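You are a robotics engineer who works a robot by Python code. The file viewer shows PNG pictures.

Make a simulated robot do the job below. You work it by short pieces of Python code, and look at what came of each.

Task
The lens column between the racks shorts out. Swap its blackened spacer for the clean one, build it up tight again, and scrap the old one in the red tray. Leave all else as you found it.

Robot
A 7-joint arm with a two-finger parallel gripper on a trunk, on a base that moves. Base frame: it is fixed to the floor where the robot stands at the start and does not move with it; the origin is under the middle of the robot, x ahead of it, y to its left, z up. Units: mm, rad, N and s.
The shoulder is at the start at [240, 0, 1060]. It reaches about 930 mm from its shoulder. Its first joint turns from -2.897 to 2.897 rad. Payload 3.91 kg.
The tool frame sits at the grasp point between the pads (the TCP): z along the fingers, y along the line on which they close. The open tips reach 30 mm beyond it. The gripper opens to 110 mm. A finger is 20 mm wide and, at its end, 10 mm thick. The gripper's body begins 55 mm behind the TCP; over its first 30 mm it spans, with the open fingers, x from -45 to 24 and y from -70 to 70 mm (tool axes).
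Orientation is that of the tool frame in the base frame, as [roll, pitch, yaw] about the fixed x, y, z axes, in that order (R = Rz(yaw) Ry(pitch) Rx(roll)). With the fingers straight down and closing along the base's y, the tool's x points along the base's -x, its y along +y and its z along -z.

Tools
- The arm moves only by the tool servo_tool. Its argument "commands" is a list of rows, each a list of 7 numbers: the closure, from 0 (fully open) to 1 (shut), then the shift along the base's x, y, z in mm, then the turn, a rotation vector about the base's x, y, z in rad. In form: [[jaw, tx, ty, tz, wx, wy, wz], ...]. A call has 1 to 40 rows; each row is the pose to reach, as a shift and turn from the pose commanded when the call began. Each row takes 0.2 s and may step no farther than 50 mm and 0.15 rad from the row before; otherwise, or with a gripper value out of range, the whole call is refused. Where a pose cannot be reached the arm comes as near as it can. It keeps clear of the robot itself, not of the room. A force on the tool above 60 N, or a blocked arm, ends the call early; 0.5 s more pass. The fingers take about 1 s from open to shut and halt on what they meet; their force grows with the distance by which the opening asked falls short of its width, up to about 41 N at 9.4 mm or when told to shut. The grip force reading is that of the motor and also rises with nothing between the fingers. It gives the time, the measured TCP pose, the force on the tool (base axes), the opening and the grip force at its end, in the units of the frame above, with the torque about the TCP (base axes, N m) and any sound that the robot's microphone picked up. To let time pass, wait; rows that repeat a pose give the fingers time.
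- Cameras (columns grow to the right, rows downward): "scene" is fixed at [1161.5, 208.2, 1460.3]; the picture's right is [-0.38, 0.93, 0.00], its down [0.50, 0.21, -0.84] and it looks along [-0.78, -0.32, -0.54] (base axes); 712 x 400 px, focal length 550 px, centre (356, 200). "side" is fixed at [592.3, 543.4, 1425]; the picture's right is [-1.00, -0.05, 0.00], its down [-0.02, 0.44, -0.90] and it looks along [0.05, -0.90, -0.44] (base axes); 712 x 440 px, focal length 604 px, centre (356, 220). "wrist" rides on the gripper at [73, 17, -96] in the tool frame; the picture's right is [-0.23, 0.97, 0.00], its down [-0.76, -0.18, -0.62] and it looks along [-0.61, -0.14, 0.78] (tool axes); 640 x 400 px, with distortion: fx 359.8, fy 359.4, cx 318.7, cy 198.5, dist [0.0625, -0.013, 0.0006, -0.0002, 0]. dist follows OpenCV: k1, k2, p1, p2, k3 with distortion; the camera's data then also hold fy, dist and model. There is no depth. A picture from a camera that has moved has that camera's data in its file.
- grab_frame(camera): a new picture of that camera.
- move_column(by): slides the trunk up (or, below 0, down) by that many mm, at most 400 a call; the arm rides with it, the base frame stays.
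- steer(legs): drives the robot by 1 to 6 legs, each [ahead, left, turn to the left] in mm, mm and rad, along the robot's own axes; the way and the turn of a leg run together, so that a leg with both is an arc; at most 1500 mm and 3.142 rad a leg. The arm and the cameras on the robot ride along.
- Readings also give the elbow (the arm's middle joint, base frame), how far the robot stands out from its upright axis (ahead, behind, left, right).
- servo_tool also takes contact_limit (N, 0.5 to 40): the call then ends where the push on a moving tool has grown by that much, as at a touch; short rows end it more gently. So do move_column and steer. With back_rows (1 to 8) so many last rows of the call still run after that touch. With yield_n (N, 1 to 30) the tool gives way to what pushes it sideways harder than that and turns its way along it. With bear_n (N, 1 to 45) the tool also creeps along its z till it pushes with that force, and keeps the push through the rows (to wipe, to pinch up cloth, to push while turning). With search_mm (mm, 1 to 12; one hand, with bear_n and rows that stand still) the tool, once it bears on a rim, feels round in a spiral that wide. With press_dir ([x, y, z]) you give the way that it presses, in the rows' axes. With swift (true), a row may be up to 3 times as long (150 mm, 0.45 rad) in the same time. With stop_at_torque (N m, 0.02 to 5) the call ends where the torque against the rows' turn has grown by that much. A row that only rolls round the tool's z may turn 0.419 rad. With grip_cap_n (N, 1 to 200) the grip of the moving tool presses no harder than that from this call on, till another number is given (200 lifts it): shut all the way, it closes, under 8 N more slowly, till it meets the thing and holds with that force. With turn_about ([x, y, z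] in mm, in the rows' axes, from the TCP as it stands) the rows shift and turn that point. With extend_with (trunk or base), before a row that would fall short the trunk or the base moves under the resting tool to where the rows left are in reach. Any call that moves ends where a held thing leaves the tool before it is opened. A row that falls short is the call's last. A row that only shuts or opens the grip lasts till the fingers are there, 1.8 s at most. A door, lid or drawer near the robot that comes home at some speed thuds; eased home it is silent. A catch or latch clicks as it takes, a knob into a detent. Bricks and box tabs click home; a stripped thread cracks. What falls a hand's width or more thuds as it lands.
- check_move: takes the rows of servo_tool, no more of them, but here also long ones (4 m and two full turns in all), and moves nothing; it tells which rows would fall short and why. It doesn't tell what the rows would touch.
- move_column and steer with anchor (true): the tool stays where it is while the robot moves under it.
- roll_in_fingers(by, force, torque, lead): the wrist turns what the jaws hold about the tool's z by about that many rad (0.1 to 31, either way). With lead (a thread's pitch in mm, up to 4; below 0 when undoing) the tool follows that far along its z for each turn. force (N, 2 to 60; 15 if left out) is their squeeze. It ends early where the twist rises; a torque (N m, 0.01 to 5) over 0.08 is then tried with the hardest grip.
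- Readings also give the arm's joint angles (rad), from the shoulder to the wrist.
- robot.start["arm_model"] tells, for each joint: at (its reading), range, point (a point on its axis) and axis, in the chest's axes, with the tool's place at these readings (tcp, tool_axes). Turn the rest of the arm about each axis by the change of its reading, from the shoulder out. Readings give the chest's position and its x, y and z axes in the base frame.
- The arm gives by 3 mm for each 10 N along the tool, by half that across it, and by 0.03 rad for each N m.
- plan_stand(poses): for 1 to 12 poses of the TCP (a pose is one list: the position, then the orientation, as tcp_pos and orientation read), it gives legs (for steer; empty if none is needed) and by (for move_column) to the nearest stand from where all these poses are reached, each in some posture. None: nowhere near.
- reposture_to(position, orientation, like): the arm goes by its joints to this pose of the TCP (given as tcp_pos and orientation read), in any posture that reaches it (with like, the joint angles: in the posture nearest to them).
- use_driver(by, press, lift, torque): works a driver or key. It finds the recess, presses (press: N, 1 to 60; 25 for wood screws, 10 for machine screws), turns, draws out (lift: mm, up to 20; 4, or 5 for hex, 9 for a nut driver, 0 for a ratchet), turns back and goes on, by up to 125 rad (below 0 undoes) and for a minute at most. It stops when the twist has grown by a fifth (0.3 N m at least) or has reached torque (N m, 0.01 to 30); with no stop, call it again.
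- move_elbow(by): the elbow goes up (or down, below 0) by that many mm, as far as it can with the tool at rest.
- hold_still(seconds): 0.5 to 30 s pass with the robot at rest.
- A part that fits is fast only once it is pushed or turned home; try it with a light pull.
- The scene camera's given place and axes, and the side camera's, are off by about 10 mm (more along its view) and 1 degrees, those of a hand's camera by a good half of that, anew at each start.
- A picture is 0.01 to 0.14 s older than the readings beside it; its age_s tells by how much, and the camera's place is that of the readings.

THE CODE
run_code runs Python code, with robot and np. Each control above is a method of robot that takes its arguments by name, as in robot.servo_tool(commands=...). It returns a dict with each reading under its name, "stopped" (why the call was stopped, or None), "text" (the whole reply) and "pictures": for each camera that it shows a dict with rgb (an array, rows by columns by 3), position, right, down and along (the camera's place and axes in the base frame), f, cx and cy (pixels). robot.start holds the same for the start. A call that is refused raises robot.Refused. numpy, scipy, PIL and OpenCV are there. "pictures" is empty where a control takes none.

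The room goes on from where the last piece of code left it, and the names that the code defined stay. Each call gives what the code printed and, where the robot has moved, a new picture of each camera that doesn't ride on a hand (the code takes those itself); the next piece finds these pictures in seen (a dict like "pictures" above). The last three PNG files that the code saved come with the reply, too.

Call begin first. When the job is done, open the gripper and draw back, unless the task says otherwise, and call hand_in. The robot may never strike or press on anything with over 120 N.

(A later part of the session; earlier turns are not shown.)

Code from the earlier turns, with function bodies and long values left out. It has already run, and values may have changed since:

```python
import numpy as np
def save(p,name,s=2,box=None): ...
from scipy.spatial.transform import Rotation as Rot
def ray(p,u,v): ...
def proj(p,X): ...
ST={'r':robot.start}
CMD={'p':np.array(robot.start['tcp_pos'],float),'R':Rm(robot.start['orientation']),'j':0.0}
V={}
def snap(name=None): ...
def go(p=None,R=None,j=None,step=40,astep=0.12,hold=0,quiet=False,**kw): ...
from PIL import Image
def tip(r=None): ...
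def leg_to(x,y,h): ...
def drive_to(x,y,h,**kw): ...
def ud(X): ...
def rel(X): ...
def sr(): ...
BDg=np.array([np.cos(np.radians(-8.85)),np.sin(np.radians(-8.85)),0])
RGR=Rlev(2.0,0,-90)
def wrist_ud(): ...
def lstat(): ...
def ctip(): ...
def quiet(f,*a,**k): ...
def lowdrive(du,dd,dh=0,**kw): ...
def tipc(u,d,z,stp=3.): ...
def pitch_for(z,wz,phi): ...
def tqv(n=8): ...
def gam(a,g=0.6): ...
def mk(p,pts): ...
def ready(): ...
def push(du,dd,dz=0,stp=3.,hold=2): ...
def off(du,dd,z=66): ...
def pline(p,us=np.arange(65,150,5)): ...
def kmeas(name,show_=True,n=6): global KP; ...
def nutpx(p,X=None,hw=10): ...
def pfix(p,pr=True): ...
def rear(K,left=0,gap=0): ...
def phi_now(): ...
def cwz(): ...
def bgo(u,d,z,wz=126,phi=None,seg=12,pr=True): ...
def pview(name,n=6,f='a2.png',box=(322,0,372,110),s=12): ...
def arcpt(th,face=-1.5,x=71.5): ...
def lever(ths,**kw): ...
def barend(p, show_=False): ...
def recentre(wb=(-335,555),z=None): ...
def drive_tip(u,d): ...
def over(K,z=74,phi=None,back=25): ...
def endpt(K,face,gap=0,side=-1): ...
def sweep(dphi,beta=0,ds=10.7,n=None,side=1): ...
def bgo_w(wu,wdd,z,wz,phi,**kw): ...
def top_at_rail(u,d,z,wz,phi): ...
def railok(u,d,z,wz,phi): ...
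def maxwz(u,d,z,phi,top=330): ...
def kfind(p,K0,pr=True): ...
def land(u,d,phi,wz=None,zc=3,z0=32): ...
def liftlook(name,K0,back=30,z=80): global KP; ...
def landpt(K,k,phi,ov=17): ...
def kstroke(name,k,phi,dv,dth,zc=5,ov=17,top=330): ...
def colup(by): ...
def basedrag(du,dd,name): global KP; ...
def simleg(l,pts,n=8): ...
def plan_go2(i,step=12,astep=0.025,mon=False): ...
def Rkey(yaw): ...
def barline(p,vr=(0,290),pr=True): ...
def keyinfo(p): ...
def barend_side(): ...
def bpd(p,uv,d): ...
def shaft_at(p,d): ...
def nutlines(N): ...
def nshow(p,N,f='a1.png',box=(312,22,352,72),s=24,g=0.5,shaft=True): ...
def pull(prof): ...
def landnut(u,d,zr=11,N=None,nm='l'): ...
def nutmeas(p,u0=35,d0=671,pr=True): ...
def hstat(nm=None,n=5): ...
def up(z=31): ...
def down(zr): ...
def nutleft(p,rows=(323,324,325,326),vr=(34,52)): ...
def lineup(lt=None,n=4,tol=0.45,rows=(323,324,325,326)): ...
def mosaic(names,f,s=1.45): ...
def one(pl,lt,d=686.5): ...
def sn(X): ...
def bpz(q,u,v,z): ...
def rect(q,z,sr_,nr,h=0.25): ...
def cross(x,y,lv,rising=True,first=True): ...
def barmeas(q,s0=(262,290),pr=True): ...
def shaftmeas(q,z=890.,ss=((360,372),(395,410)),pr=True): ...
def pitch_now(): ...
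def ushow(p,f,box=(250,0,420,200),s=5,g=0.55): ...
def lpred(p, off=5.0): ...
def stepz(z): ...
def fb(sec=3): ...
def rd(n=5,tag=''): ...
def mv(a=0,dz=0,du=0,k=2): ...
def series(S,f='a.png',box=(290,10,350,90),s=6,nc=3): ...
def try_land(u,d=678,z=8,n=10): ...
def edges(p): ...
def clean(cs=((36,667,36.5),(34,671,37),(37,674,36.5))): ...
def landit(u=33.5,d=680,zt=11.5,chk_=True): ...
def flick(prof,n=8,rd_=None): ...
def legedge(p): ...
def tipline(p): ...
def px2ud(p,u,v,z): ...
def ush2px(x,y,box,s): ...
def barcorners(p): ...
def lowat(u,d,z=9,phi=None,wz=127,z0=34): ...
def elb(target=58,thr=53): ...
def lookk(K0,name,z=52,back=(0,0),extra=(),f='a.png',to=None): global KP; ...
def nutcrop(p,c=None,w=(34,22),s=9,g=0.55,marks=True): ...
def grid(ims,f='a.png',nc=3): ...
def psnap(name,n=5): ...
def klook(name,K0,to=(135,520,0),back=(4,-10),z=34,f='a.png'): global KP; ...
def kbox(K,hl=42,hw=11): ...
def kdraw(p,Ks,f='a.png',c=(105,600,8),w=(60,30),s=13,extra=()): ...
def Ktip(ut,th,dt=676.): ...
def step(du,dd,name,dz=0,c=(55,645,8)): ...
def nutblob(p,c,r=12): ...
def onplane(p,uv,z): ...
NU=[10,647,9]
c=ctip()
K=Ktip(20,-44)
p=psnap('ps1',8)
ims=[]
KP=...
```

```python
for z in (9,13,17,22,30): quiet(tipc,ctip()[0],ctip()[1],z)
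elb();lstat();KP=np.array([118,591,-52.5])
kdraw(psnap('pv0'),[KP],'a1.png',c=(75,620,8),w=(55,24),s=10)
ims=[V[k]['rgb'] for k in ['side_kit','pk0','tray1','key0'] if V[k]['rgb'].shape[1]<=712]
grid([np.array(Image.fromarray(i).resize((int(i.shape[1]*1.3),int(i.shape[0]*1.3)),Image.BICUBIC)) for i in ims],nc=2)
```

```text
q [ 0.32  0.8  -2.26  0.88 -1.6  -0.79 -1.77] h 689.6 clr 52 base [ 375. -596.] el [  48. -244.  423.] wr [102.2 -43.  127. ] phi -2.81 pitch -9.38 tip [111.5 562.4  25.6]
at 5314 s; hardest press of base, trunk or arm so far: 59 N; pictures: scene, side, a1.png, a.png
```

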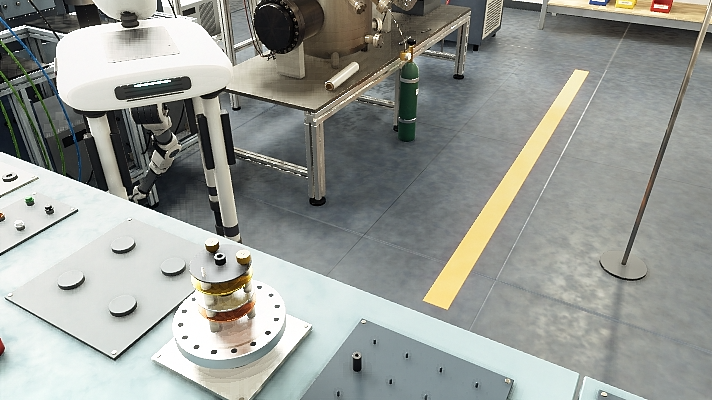

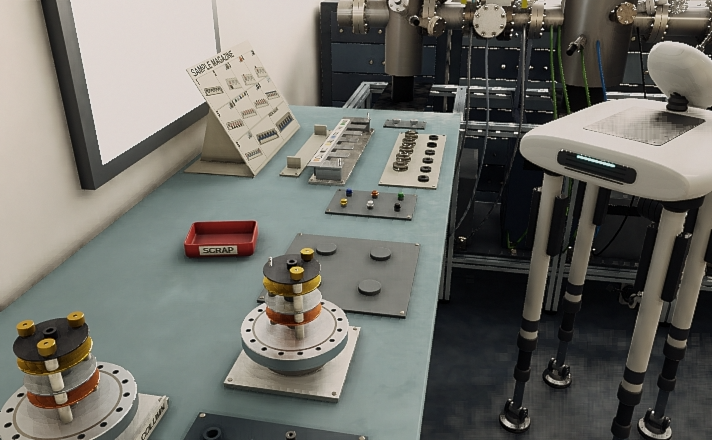

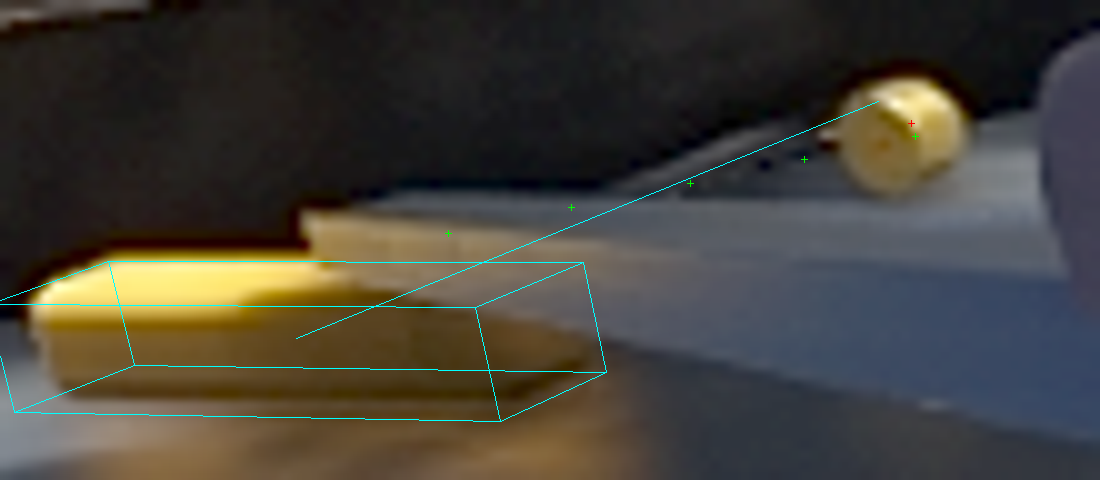

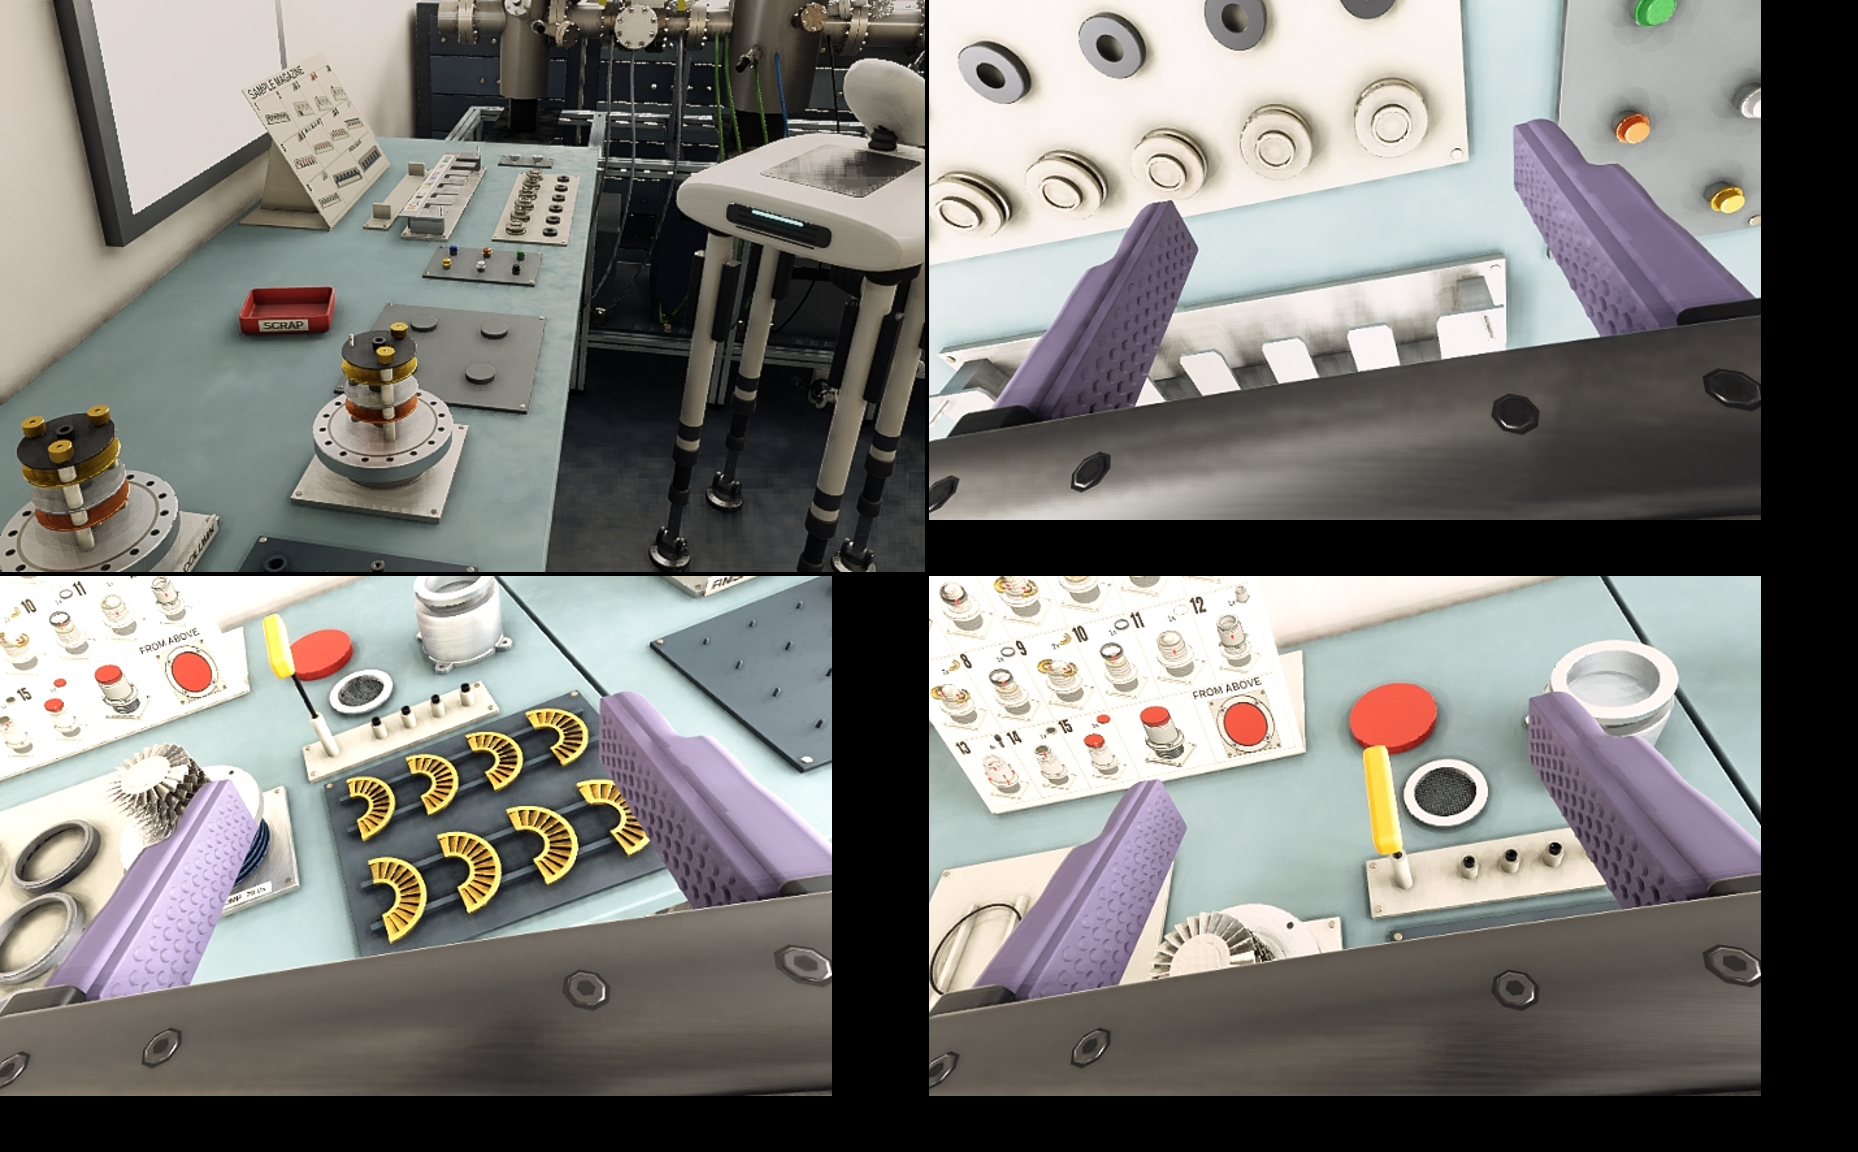

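```python
for k in ['key0','key1','key2','key3','key4','key5','key6','key7','tray1','bh','be0','be1','be2','be3','be4','bt','bt2','bm0','bm1','bm2']:
    p=V[k];print(k,np.round(p['position']),np.round(p['along'],2),proj(p,np.array([918,520,895.])).round(0))
ims=[V[k]['rgb'] for k in ['key1','key2','key3','key4','key5','key6','key7','bh','be0']]
grid(ims,nc=3,f='a.png')
a=np.array(Image.open('a.png'));Image.fromarray(a).resize((1850,int(a.shape[0]*1850/a.shape[1]))).save('a.png')
```

```text
key0 [ 729.  581. 1274.] [ 0.55  0.08 -0.83] [409. 218.]
key1 [ 796.  432. 1184.] [ 0.44  0.55 -0.71] [403. 295.]
key2 [ 779.  676. 1187.] [ 0.65 -0.29 -0.71] [431. 243.]
key3 [ 887.  410. 1115.] [ 0.26  0.92 -0.29] [ 264. -185.]
key4 [ 890.  431. 1087.] [ 0.26  0.92 -0.29] [ 254. -205.]
key5 [ 892.  449. 1057.] [ 0.26  0.92 -0.29] [ 240. -218.]
key6 [ 892.  448. 1131.] [ 0.26  0.92 -0.29] [ 226. -347.]
key7 [ 650.  591. 1262.] [ 0.31  0.1  -0.95] [374.  53.]
tray1 [ 484.  570. 1226.] [ 0.61 -0.08 -0.79] [282. 110.]
bh [ 384. -318.  962.] [ 0.84  0.02 -0.54] [-336.  183.]
be0 [ 446. -329. 1127.] [ 0.2  -0.17 -0.97] [-21064.  -2403.]
be1 [ 380. -412. 1117.] [ 0.48  0.09 -0.88] [882. 607.]
be2 [ 261. -301.  952.] [ 0.84  0.03 -0.54] [-225.  139.]
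be3 [ 314. -309.  941.] [ 0.84  0.03 -0.54] [-276.  150.]
be4 [ 384. -319.  941.] [ 0.84  0.03 -0.54] [-347.  174.]
bt [ 384. -318.  940.] [ 0.84  0.03 -0.54] [-348.  174.]
bt2 [ 242. -297.  946.] [ 0.85  0.03 -0.53] [-212.  133.]
bm0 [ 846. -974. 1055.] [-0.23 -0.58 -0.78] [558. 814.]
bm1 [ 845. -975. 1017.] [-0.23 -0.58 -0.78] [548. 783.]
bm2 [ 845. -974. 1022.] [-0.23 -0.58 -0.78] [551. 789.]
at 5314 s; hardest press of base, trunk or arm so far: 59 N; pictures: a.png
```

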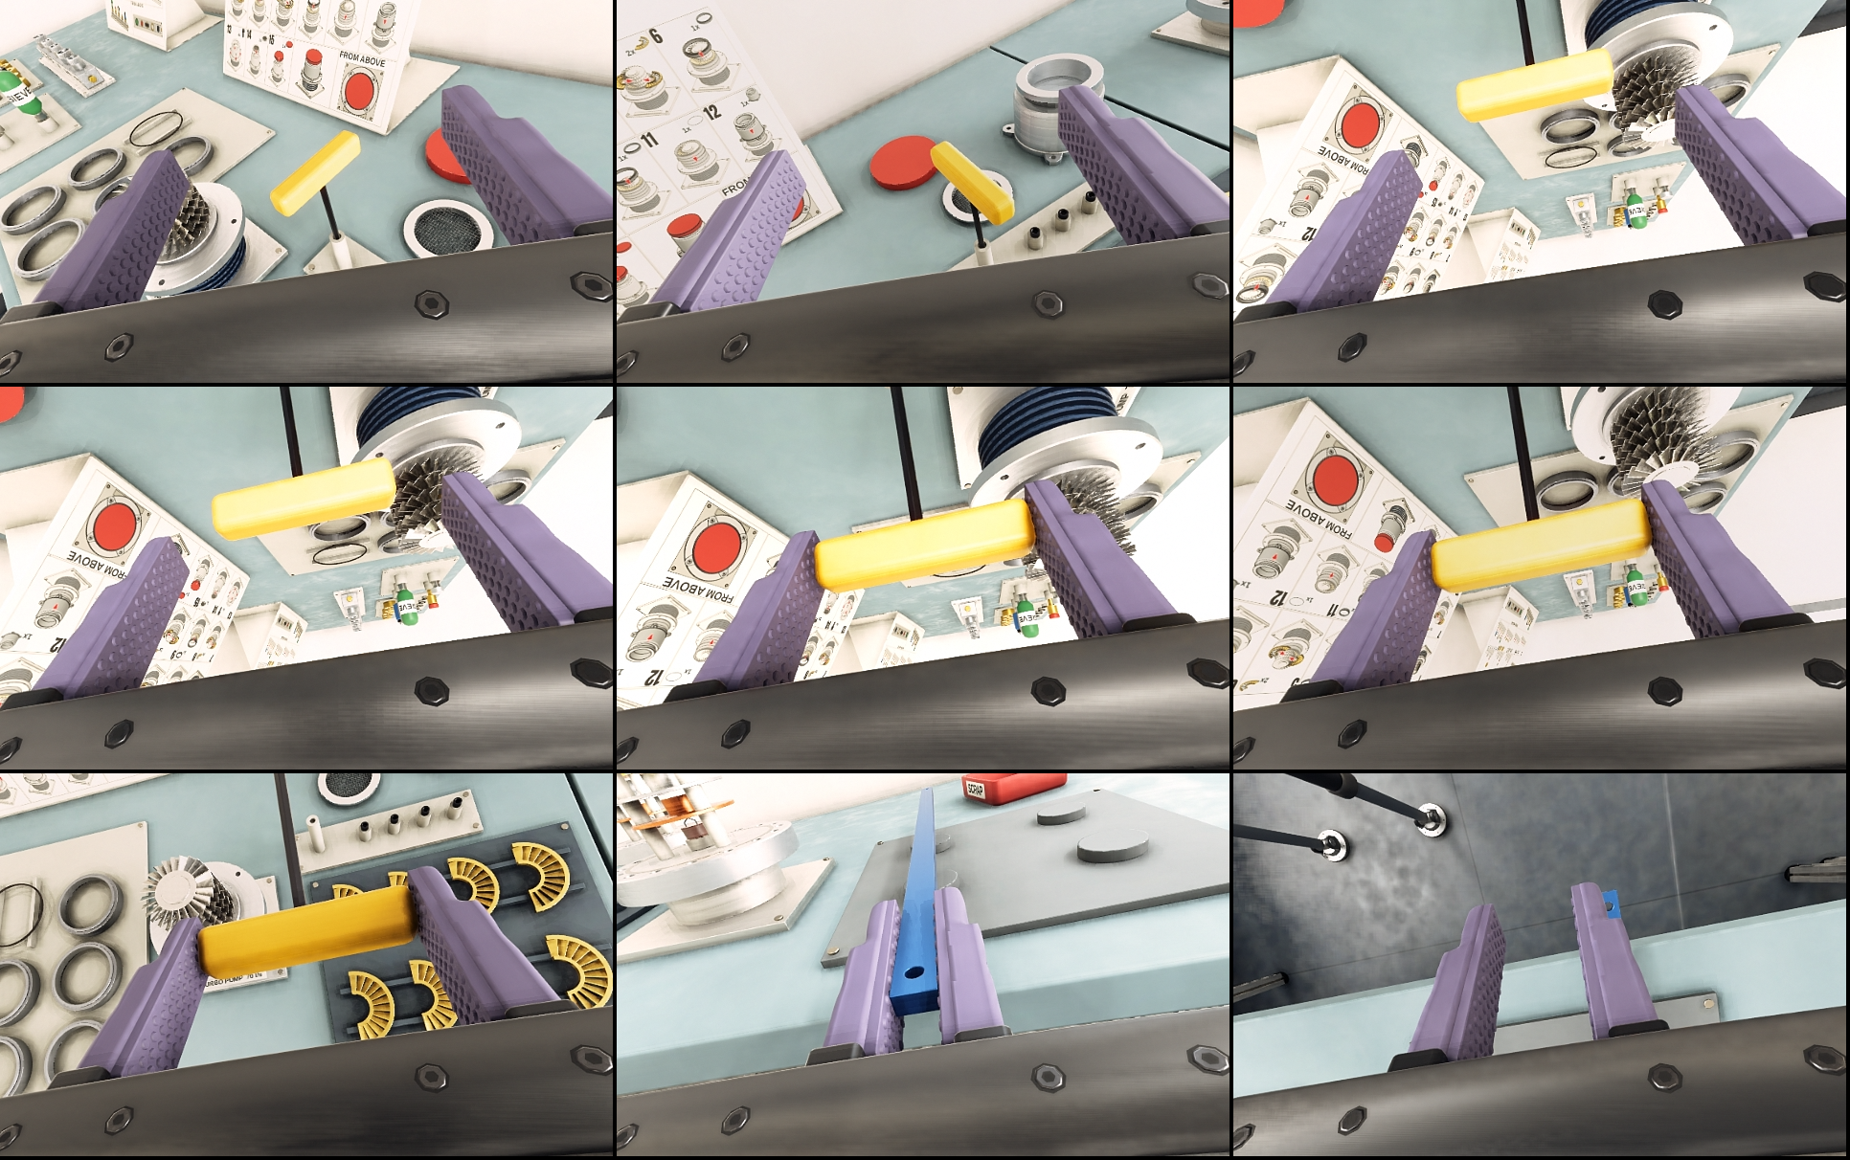

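```python
def crop(k,box,s): 
    a=V[k]['rgb'][box[1]:box[3],box[0]:box[2]];return np.array(Image.fromarray(a).resize((a.shape[1]*s,a.shape[0]*s),Image.BICUBIC))
ims=[crop('bh',(275,180,355,260),10),crop('key2',(420,195,520,275),8),crop('key5',(270,70,350,150),10),crop('tray1',(270,70,370,150),8)]
grid(ims,nc=2)
for k,(u,v) in [('key2',(463,222)),('tray1',(312,103))]:
    o,d=ray(V[k],u,v);X=o+d*(895-o[2])/d[2];print(k,X.round(0),np.linalg.norm(X-o),(X-o)@V[k]['along'])
p=V['key5'];X=np.array([925.3,572,985.]);print((X-p['position'])@p['along'],proj(p,X))
```

```text
key2 [913. 482. 895.] 375.0058727203826 347.8946422191105
tray1 [903. 477. 895.] 541.6496327230269 523.507345250513
142.89629999999997 [310.257576   119.18301629]
at 5314 s; hardest press of base, trunk or arm so far: 59 N; pictures: a.png
```

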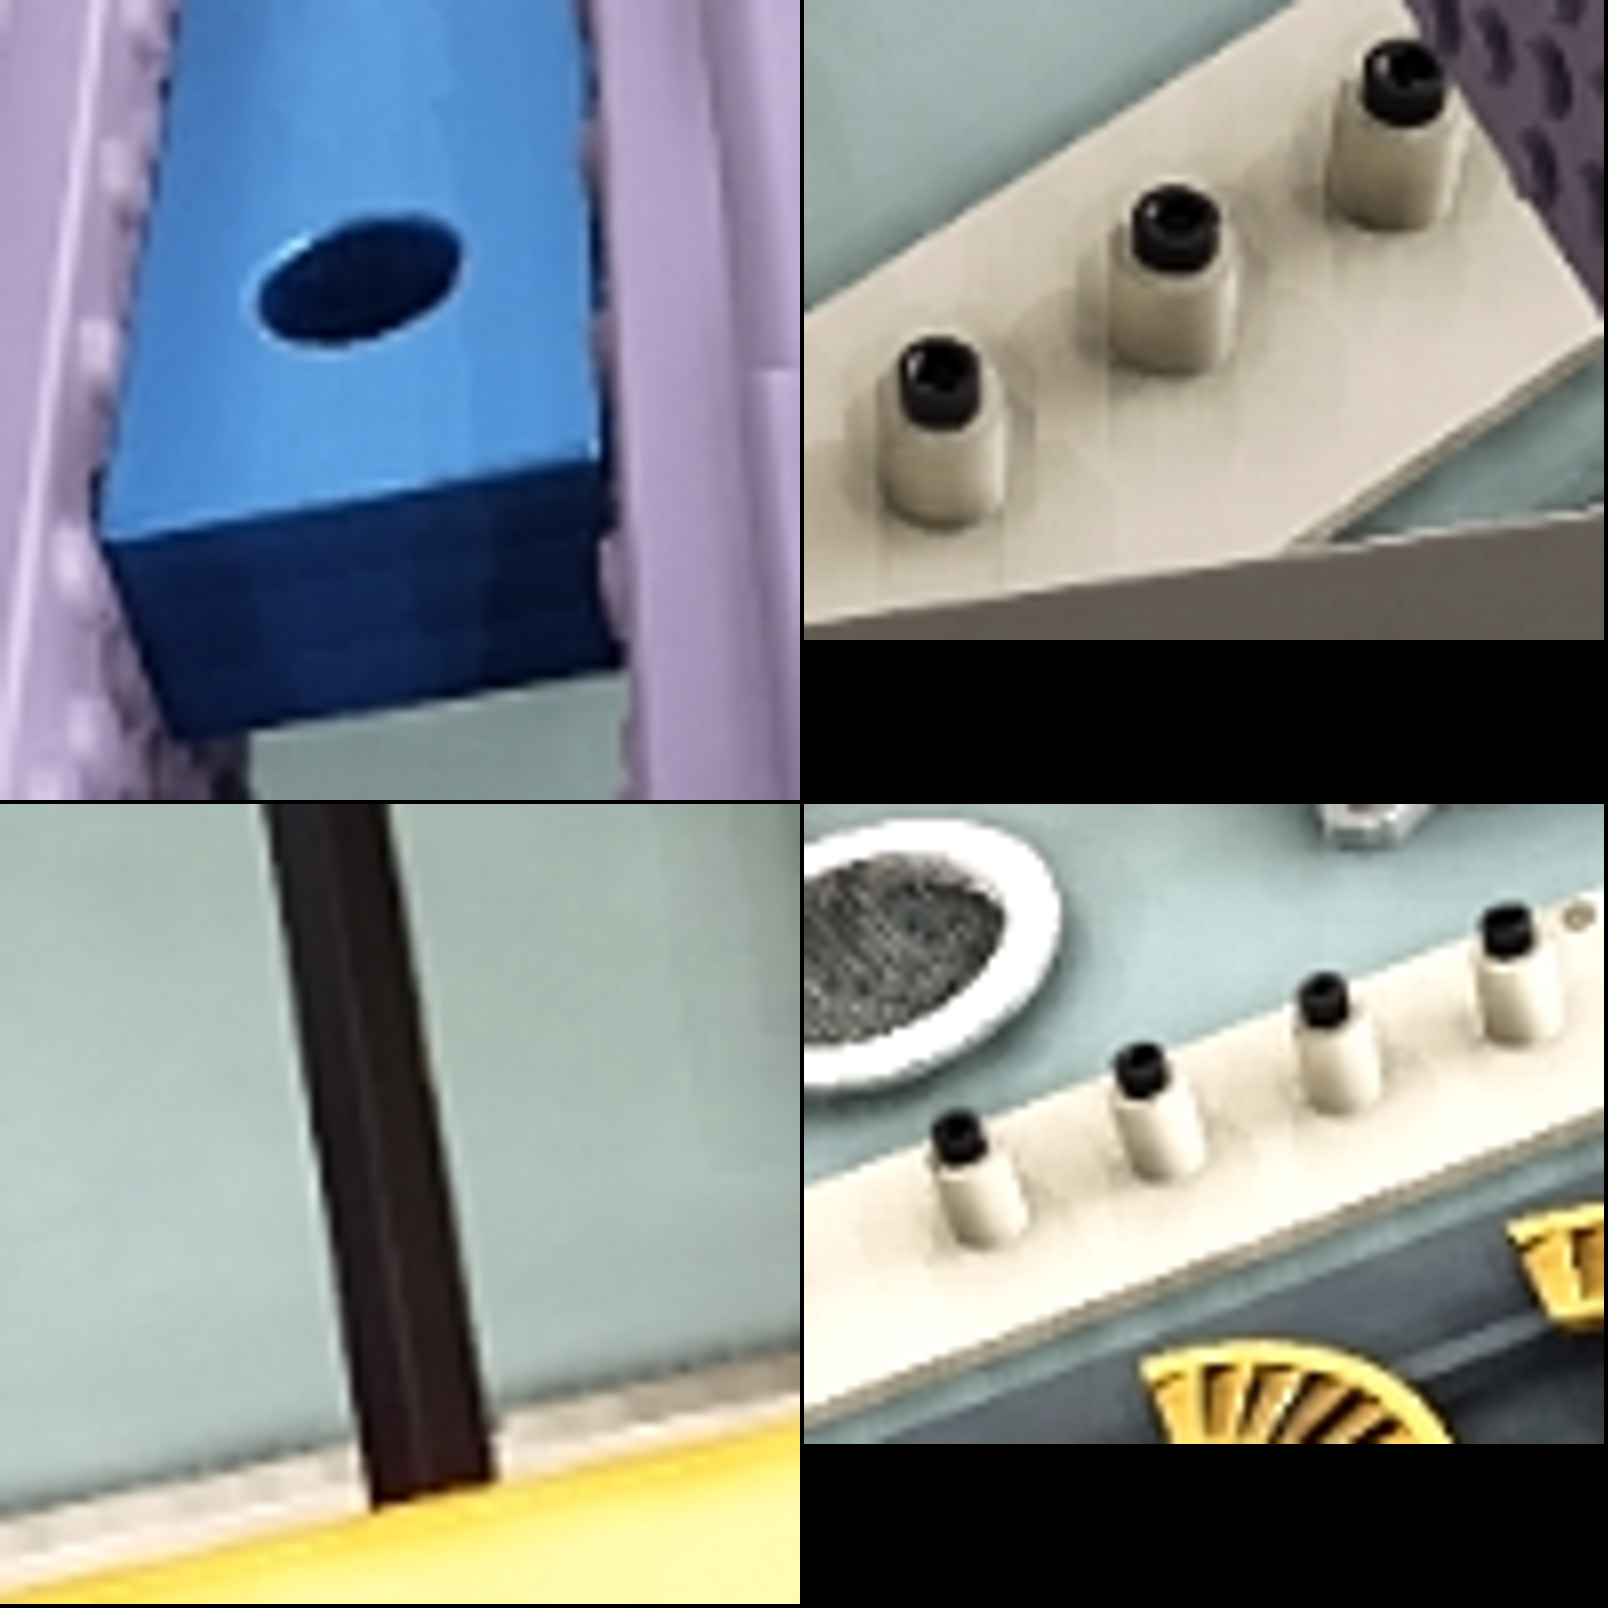

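```python
import types
g=dict(globals())
print([k for k,v in g.items() if isinstance(v,types.FunctionType)])
for k in ['HT','HE','HH','bT','nT','uT','BDg','B0','GP5','GP4','LOW','HOMEJ','EX','ED','LEG','NOFF','PLD','USE_NUT','D']:
    v=g.get(k);print(k,v if not isinstance(v,Rot) else v.as_rotvec())
print(RGR.as_matrix().round(3))
print([k for k,v in g.items() if k.isupper() and not k.startswith('_')])
```

```text
['save', 'ray', 'tri', 'onz', 'proj', 'Rm', 'Rdown', 'show', 'sync', 'rows_to', 'go', 'cam', 'jaw', 'Rtilt', 'save180', 'snap', 'viewpose', 'grid', 'least_squares', 'corr', 'ba', 'projN', 'gray', 'samp', 'circ', 'fitcircle', 'draw', 'tcp_of', 'pert', 'holes', 'ba2', 'detect', 'view', 'mkFE', 'gn', 'Mof', 'tool_of', 'cam_at', 'loc', 'edge_score', 'f', 'crop_at', 'onplane', 'fk', 'ik', 'slant', 'ik3', 'calfix', 'fixed', 'tgrid', 'adopt', 'cyl', 'tq', 'edgefit', 'arc', 'mk', 'showheld', 'fingermask', 'pinpts', 'loc2', 'foot_err', 'mk2', 'foot', 'mk3', 'near', 'J7', 'L', 'align', 'yaw_to', 'yaw_from_j7', 'nutfit', 'meanF', 'pull', 'nut_z', 'regrip', 'unscrew', 'heldtop', '_go', 'lower', 'goyaw', 'approach_nut', 'first_stroke', 'park_nut', 'park_disc', 'hover_rod', 'spacer_in_hand', 'take_spacer', 'foot_fit', 'park_spacer', 'pick_pin', 'off', 'held_pic', 'to_rod', 'disc_fit', 'hover_disc', 'grip_disc', 'disc_to_column', 'seat', 'refit_spacer', 'nut_on', 'nutz_now', 'stroke_in', 'regrip2', 'run_down', 'tz', 'probe', 'cr', 'knurl', 'kphase', 'nip', 'yel', 'gmask', 'ortho', 'lookpose', 'chk', 'avgsnap', 'zoom', 'height_at', 'drive', 'saveg', 'fkr', 'gl', 'uf', 'blob', 'tri2', 'u2_', 'Rlev', 'rodr', 'ik7', 'jpath', 'jgo', 'tryrep', 'st', 'avgfix', 'profile', 'jrows', 'bartip', 'tip', 'leg_to', 'drive_to', 'ud', 'wd', 'rel', 'unrel', 'sr', 'mosaic', 'minimize', 'links',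 'keepout', 'evalpost', 'evalpost2', 'jtrack', 'su', 'Rphi', 'gow', 'leg_ud', 'look', 'ymask', 'supp', 'boxsupp', 'path', 'epath', 'kfit', 'bluepts', 'keyto', 'barline', 'shaftline', 'bline', 'hmon', 'Rrig', 'hm', 'plan_go', 'rot90', 'gowr', 'hfit', 'inn', 'overlay', 'clr', 'crop90', 'guard', 'wrist_ud', 'lstat', 'lowp', 'loww', 'lowt', 'lowdrive', 'HC', 'lowh', 'hends', 'clr_rel', 'ony', 'nutpx', 'plinth', 'nut_at', 'nv', 'tipto', 'tiprows', 'stroke', 'htop', 'tipat', 'probe_at', 'ctip', 'tipc', 'probe2', 'kick', 'tipfine', 'quiet', 'probe3', 'tipw', 'look_tip', 'ncrop', 'tcrop', 'tip_on_ray', 'a2px', 'mcd', 'kaxes', 'ksil', 'kpts', 'kfloor', 'kshow', 'bend', 'brentq', 'pitch_for', 'tqv', 'kmeas', 'gam', 'ready', 'push', 'pline', 'pfix', 'rear', 'phi_now', 'cwz', 'bgo', 'pview', 'arcpt', 'lever', 'barend', 'recentre', 'drive_tip', 'over', 'endpt', 'sweep', 'bgo_w', 'top_at_rail', 'railok', 'maxwz', 'kfind', 'land', 'liftlook', 'landpt', 'kstroke', 'colup', 'basedrag', 'simleg', 'plan_go2', 'Rkey', 'keyinfo', 'barend_side', 'bpd', 'shaft_at', 'nshow', 'nutlines', 'landnut', 'nutmeas', 'hstat', 'up', 'down', 'nutleft', 'lineup', 'one', 'sn', 'bpz', 'rect', 'cross', 'barmeas', 'shaftmeas', 'pitch_now', 'ushow', 'lpred', 'stepz', 'fb', 'rd', 'mv', 'try_land', 'series', 'edges', 'clean', 'landit', 'flick', 'legedge', 'tipline', 'px2ud', 'ush2px', 'barcorners', 'lowat', 'lookk', 'elb', '_lookk', 'nutcrop', 'psnap', 'klook', 'kbox', 'kdraw', 'Ktip', 'step', 'nutblob', 'crop']
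HT [-77.12783767  -1.5        404.00380773]
HE [-77.12783767  -1.5        404.00380773]
HH [-72.7091592    9.         372.98098902]
bT [-0.18823845  0.          0.98212336]
nT [ 0.98212336 -0.          0.18823845]
uT [0. 1. 0.]
BDg [ 0.9880945  -0.15384817  0.        ]
B0 [ 469.1 -308.8  882. ]
GP5 {'base': [-518.6, -243.3, -0.146], 'tcp': [411.0, -300.5, 878.3], 'ori': [1.569, 0.002, 1.608], 'q': [0.661, 1.778, -2.135, 1.784, -0.347, -0.988, -2.412], 'chest': 1016.3, 'cmd': array([ 410.32073534, -299.65087236,  876.21      ])}
GP4 {'base': [-521.0, -250.9, -0.145], 'tcp': [404.8, -299.3, 877.9], 'q': [0.651, 1.784, -2.15, 1.796, -0.347, -1.012, -2.403], 'chest': 1021.7, 'cmd': array([ 404.87385751, -298.79986896,  876.5       ])}
LOW {'p': array([749.68262106, 252.08101744,  96.24593615]), 'R': Rotation.from_matrix(array([[-0.70399633,  0.13034314,  0.69814027],
                            [ 0.70959328,  0.08834788,  0.69905081],
                            [ 0.02943726,  0.98752484, -0.1546872 ]]))}
HOMEJ [0.84, 1.901, -1.121, 1.857, -1.103, 1.88, -2.098]
EX [ 0.99337277 -0.11493715  0.        ]
ED [-0.11493715 -0.99337277  0.        ]
LEG [ -485. -1488.     0.]
NOFF 0
PLD 679.0
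USE_NUT False
D [ 0.96388144  0.35757557  1.98170618  0.00013867 -0.00170891  0.00482059]
[[-0.035  0.     0.999]
 [ 0.999 -0.     0.035]
 [ 0.     1.     0.   ]]
['P', 'ST', 'CMD', 'V', 'C0', 'R', 'X0', 'D', 'X', 'Q', 'HX', 'M', 'E', 'FE', 'D1', 'RCT', 'RD', 'TC', 'RC', 'CC', 'ROD', 'SP', 'RV', 'A_', 'AM', 'JP', 'JA', 'JR', 'FC', 'DS', 'DC', 'T', 'PG', 'RG', 'P1_', 'P0', 'PIN', 'HT', 'HB', 'RK', 'RS', 'HT0', 'HB0', 'I3', 'RS2', 'RP', 'ZR', 'USED', 'RS3', 'J7', 'L', 'RA', 'YAW', 'TANG', 'TURN', 'RN', 'INW', 'PARK', 'YD', 'YIN', 'HUB', 'TIN', 'K', 'S0', 'R_', 'HOMEJ', 'AT', 'PT', 'AX', 'T0', 'TA', 'A', 'NUT', 'LEG', 'EX', 'ED', 'B', 'BN', 'BF', 'BM', 'BD', 'BY', 'F', 'BAR0', 'PM', 'PYAW', 'PD', 'BE', 'QG', 'RG5', 'GRIP', 'H', 'QL', 'QH', 'ANG', 'DIRS', 'KH', 'KY', 'KM', 'KBASE', 'ZK', 'KH2', 'KBASE2', 'KPICK', 'RKL', 'PM0', 'KT', 'RKS', 'RG8', 'BN_', 'GP0', 'HB_', 'HK', 'HH', 'R13', 'RGR', 'ZG', 'H0', 'GP1', 'HBAR', 'HREF', 'W0', 'W1', 'PLAN', 'W', 'S', 'B_', 'C_', 'MK', 'LOW', 'HC', 'N0', 'NU', 'HV', 'SD', 'LD', 'TW', 'KP', 'HE', 'T_', 'P_', 'FOOT', 'PLD', 'K0', 'USE_NUT', 'FK', 'C', 'BX', 'NOFF', 'KFLOOR', 'FB', 'RPUT', 'GP2', 'R0', 'SEQ', 'KW', 'XY', 'ZK0', 'RL', 'B0', 'TG', 'RL2', 'TRAY', 'RG2', 'BD2', 'G3', 'HREF0', 'GP3', 'HH2', 'HT2', 'HF0', 'HE0', 'LS', 'ND', 'NP', 'LT', 'G4', 'GP4', 'X2', 'PK0', 'F0', 'PKG', 'F1', 'KC', 'RK1', 'PT_', 'N', 'I', 'G5', 'GP5', 'P5', 'L_', 'SER', 'CE']
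at 5314 s; hardest press of base, trunk or arm so far: 59 N; pictures: none, as the robot has not moved
```

```python
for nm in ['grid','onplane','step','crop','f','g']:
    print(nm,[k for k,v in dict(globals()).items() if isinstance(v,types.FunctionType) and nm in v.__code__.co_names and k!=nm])
KEYSTATE=dict(KP=KP.copy(),NU=list(NU),base=ST['r']['robot x, y, heading'])
bgo(118,548,55,126,-2.8,seg=15);print(elb())
lowdrive(40,-450,contact_limit=15);print(elb());lstat()
```

```text
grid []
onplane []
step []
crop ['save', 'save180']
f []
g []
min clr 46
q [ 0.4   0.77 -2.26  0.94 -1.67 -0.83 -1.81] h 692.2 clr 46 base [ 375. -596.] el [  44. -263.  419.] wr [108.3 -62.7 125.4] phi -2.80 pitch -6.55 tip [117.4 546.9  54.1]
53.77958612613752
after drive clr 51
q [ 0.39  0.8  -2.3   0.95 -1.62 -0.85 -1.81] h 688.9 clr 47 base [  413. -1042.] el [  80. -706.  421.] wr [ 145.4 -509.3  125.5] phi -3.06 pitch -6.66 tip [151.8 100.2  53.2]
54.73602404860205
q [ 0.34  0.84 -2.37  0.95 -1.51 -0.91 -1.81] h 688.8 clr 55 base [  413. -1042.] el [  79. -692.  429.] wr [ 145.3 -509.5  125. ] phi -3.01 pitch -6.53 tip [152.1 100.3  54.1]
at 5327 s; hardest press of base, trunk or arm so far: 59 N; pictures: scene, side
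```

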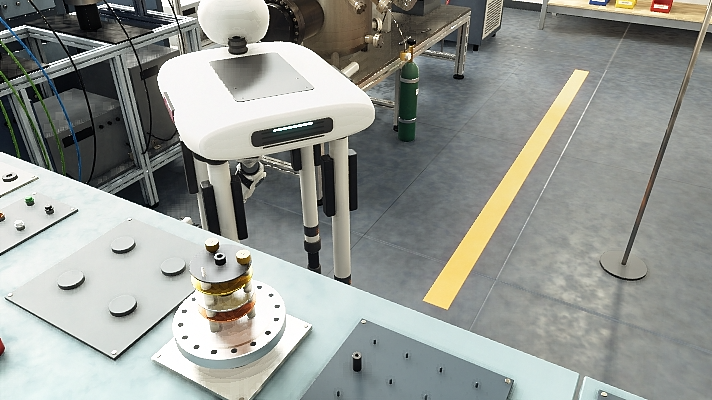

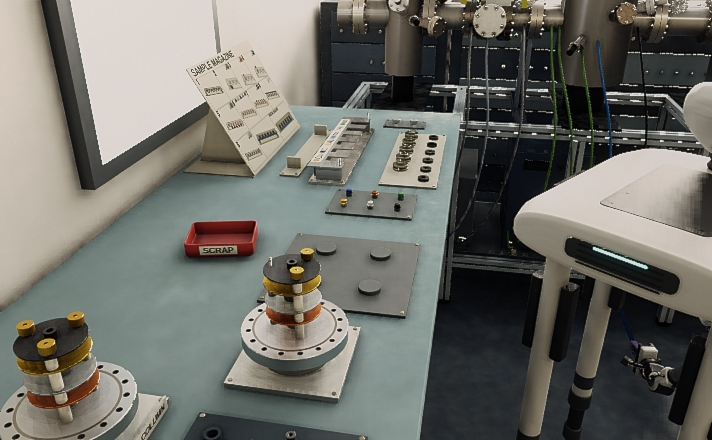

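```python
lowdrive(27,-448,contact_limit=15);print(elb())
colup(400);colup(1160-ST['r']['chest position'][2])
print(ST['r']['robot x, y, heading'],rel(tip()).round(0))
simleg(leg_to(-430,200,-85),[tip()],n=6)
```

```text
after drive clr 59
q [ 0.38  0.82 -2.32  0.97 -1.57 -0.86 -1.84] h 686.7 clr 51 base [  441. -1494.] el [  102. -1153.   422.] wr [ 173.4 -959.8  126.2] phi -2.71 pitch -6.68 tip [ 183.5 -350.3   53.3]
56.270070241484284
q [ 0.35  0.84 -2.36  0.97 -1.52 -0.89 -1.84] h 1086.2 clr 359 base [  441. -1494.] el [  101. -1144.   827.] wr [ 173.2 -959.3  526.2] phi -2.70 pitch -6.75 tip [ 183.4 -349.9  452.5]
q [ 0.35  0.84 -2.37  0.98 -1.51 -0.89 -1.85] h 1159.6 clr 427 base [  441. -1494.] el [  100. -1144.   901.] wr [ 173.3 -957.9  599.7] phi -2.70 pitch -6.75 tip [ 183.5 -348.5  526. ]
[124.9, -54.6, -2.323] [1074.  474.  526.]
base [ 125.  -55. -133.]  w[ -263. -1163.   526.] ud[ 183. -349.]
base [  50.   19. -125.]  w[ -179. -1132.   526.] ud[ 263. -388.]
base [ -34.   82. -117.]  w[ -100. -1091.   526.] ud[ 337. -439.]
base [-125.  132. -109.]  w[  -28. -1038.   526.] ud[ 403. -499.]
base [-223.  169. -101.]  w[  36. -976.  526.] ud[ 459. -568.]
base [-326.  192.  -93.]  w[  91. -906.  526.] ud[ 506. -644.]
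base [-430.  200.  -85.]  w[ 136. -829.  526.] ud[ 541. -726.]
at 5345 s; hardest press of base, trunk or arm so far: 59 N; pictures: scene, side
```

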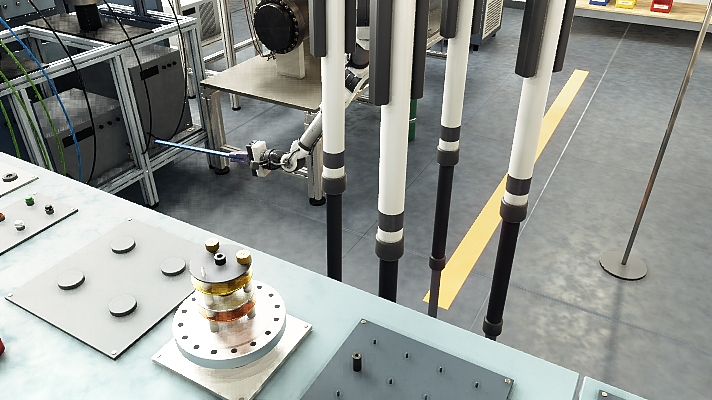

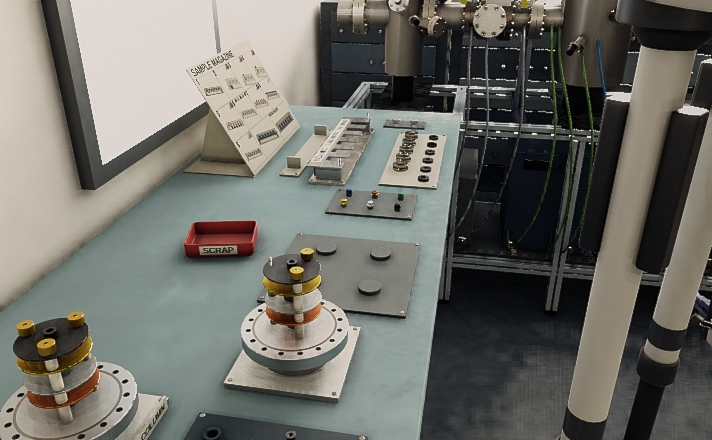

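```python
drive_to(-430,200,-85,contact_limit=15)
for i in range(9,-1,-1): plan_go2(i,step=7)
simleg(leg_to(-552,-129,-17),[tip()],n=8)
```

```text
base [-430.8, 196.7, -1.474] tcp [-112.0, -506.9, 576.8] elbow [-449.0, -291.5, 900.5] stop None
  tip [ 148. -822.  527.] 8.0
9 elbow corr 12 q [ 0.36  0.83 -2.28  1.01 -1.38 -1.   -2.  ] sh [ 238.    1. 1159.] el [481. -64. 900.] wr [594. 126. 613.] tcp [764. 241. 615.] tip(u,d,z) [ 496. -650.  615.]  
8 elbow corr -2 q [ 0.49  0.92 -2.27  1.22 -1.31 -0.97 -2.14] sh [ 237.    1. 1159.] el [ 491. -103.  923.] wr [607. 117. 661.] tcp [781. 225. 663.] tip(u,d,z) [ 466. -618.  668.]  
7 elbow corr -1 q [ 0.58  1.   -2.24  1.38 -1.22 -0.93 -2.25] sh [ 237.    1. 1159.] el [ 497. -135.  947.] wr [622. 107. 710.] tcp [801. 207. 712.] tip(u,d,z) [ 440. -586.  715.]  
6 elbow corr 6 q [ 0.65  1.08 -2.2   1.52 -1.1  -0.91 -2.37] sh [ 237.    1. 1159.] el [ 500. -163.  972.] wr [634.  98. 760.] tcp [818. 189. 762.] tip(u,d,z) [ 406. -556.  766.]  
5 elbow corr 17 q [ 0.67  1.2  -2.18  1.62 -0.96 -0.93 -2.43] sh [ 237.    0. 1161.] el [ 512. -180. 1010.] wr [650.  88. 810.] tcp [837. 170. 813.] tip(u,d,z) [ 375. -523.  815.]  
4 elbow corr 20 q [ 0.68  1.34 -2.17  1.72 -0.8  -0.97 -2.47] sh [ 238.    0. 1157.] el [ 525. -195. 1055.] wr [664.  77. 861.] tcp [855. 150. 864.] tip(u,d,z) [ 344. -497.  869.]  
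3 elbow corr 18 q [ 0.68  1.47 -2.16  1.76 -0.67 -1.   -2.47] sh [ 237.    0. 1159.] el [ 533. -200. 1102.] wr [677.  69. 907.] tcp [872. 133. 908.] tip(u,d,z) [ 310. -467.  912.]  
2 elbow corr 17 q [ 0.68  1.6  -2.13  1.81 -0.53 -1.01 -2.47] sh [ 237.   -0. 1161.] el [ 535. -205. 1151.] wr [691.  59. 959.] tcp [889. 113. 962.] tip(u,d,z) [ 277. -440.  965.]  
1 elbow corr 17 q [ 0.68  1.74 -2.13  1.83 -0.41 -1.   -2.44] sh [ 238.   -1. 1163.] el [ 534. -204. 1205.] wr [ 706.   47. 1010.] tcp [ 906.   92. 1011.] tip(u,d,z) [ 241. -415. 1014.]  
0 elbow corr 12 q [ 0.71  1.84 -2.07  1.83 -0.28 -0.97 -2.46] sh [ 238.   -1. 1163.] el [ 525. -207. 1242.] wr [ 720.   40. 1063.] tcp [ 922.   74. 1065.] tip(u,d,z) [ 206. -390. 1068.]  
base [-431.  197.  -84.]  w[ -235. -1124.  1068.] ud[ 206. -390.]
base [-466.  167.  -76.]  w[  -79. -1111.  1068.] ud[ 360. -422.]
base [-496.  133.  -68.]  w[   74. -1075.  1068.] ud[ 507. -475.]
base [-522.   94.  -59.]  w[  219. -1017.  1068.] ud[ 645. -549.]
base [-541.   52.  -51.]  w[ 355. -938. 1068.] ud[ 771. -643.]
base [-554.    8.  -42.]  w[ 478. -840. 1068.] ud[ 882. -754.]
base [-560.  -38.  -34.]  w[ 585. -725. 1068.] ud[ 975. -881.]
base [-559.  -84.  -25.]  w[ 674. -596. 1068.] ud[ 1048. -1019.]
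base [-552. -129.  -17.]  w[ 743. -455. 1068.] ud[ 1101. -1167.]
at 5384 s; hardest press of base, trunk or arm so far: 59 N; pictures: scene, side
```

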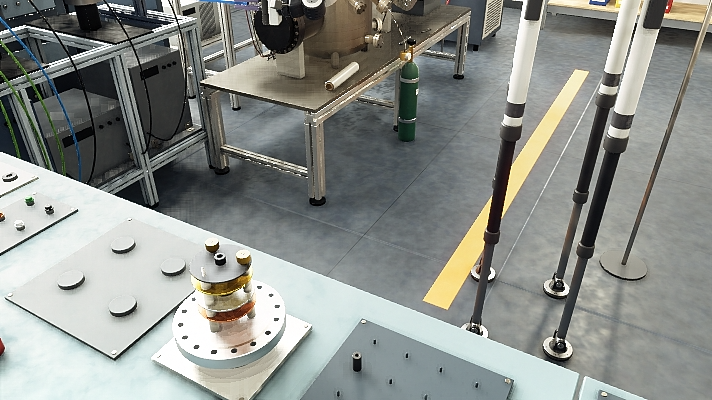

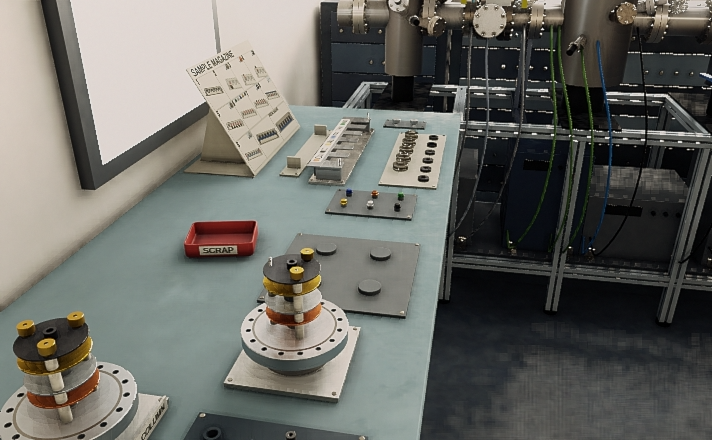

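```python
drive_to(-552,-129,-17,contact_limit=15);drive_to(-517,-244,-8.3,contact_limit=15)
sr();print(CMD['p'].round(1),tip().round(1),(CMD['R']*RGR.inv()).as_rotvec().round(4))
```

```text
base [-554.0, -128.3, -0.309] tcp [350.2, -334.7, 1065.1] elbow [-112.2, -481.7, 1243.7] stop None
  tip [ 740. -466. 1068.] 8.0
base [-516.4, -245.2, -0.141] tcp [409.6, -296.7, 1063.8] elbow [-21.7, -521.4, 1245.0] stop None
  tip [ 816. -361. 1067.] 8.0
q [ 0.71  1.84 -2.07  1.83 -0.28 -0.97 -2.46] sh [ 239.    1. 1164.] el [ 527. -203. 1242.] wr [ 721.   44. 1063.] tcp [ 922.   79. 1065.] tip(u,d,z) [ 1163. -1269.  1067.]  
[ 409.6 -296.7 1063.8] [ 815.8 -361.2 1067.4] [-0.0036 -0.0119 -0.0037]
at 5396 s; hardest press of base, trunk or arm so far: 59 N; pictures: scene, side
```

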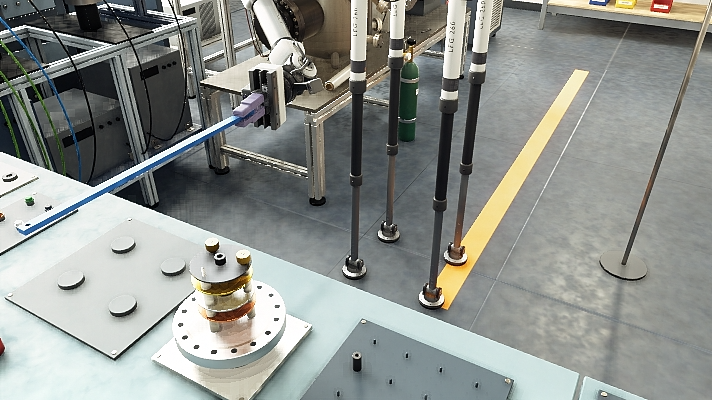

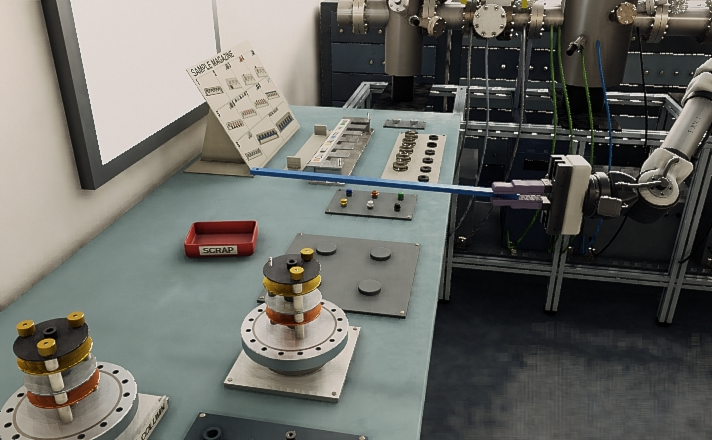

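```python
colup(-140)
tg=np.array([410.3,-299.65,0])+5*BDg
go([tg[0],tg[1],895],RGR,step=8,hold=2,quiet=True);print(sn(tip()),sn(ST['r']['tcp_pos']),tqv(2))
for z in (887,883,881,879.5,878,877,876):
    go([tg[0],tg[1],z],RGR,step=2,hold=2,quiet=True);t=tqv(2);print(z,sn(ST['r']['tcp_pos']),sn(tip()),t)
    if t[0]<0.12: break
p=snap('bs0');save(p,'a.png',2)
```

```text
q [ 0.7   1.84 -2.07  1.83 -0.28 -0.97 -2.46] h 1024.3 clr 524 base [ -174. -1231.] el [  350. -1015.  1103.] wr [  549.4 -1257.4   922.3] phi 87.54 pitch 0.73 tip [ 1163.1 -1269.9   928.4]
[356.5   1.3 894. ] [-54.8   1.7 896.6] [0.279 0.005 0.452]
887 [-55.1  -0.6 888.1] [356.2  -1.  885. ] [ 0.273 -0.02   0.307]
883 [-53.5   0.3 882. ] [357.8  -0.1 878.9] [ 0.254  0.01  -0.111]
881 [-54.2   0.8 881.7] [357.1   0.4 879.1] [ 0.239 -0.02  -0.087]
879.5 [-54.1   1.2 879.2] [357.2   1.6 876.6] [0.255 0.    1.034]
878 [-54.    1.2 878.6] [357.3   0.8 876. ] [0.233 0.005 0.087]
877 [-55.    1.5 877.9] [356.3   1.1 876.9] [ 0.072  0.02  -0.193]
at 5412 s; hardest press of base, trunk or arm so far: 59 N; pictures: scene, side, a.png
```

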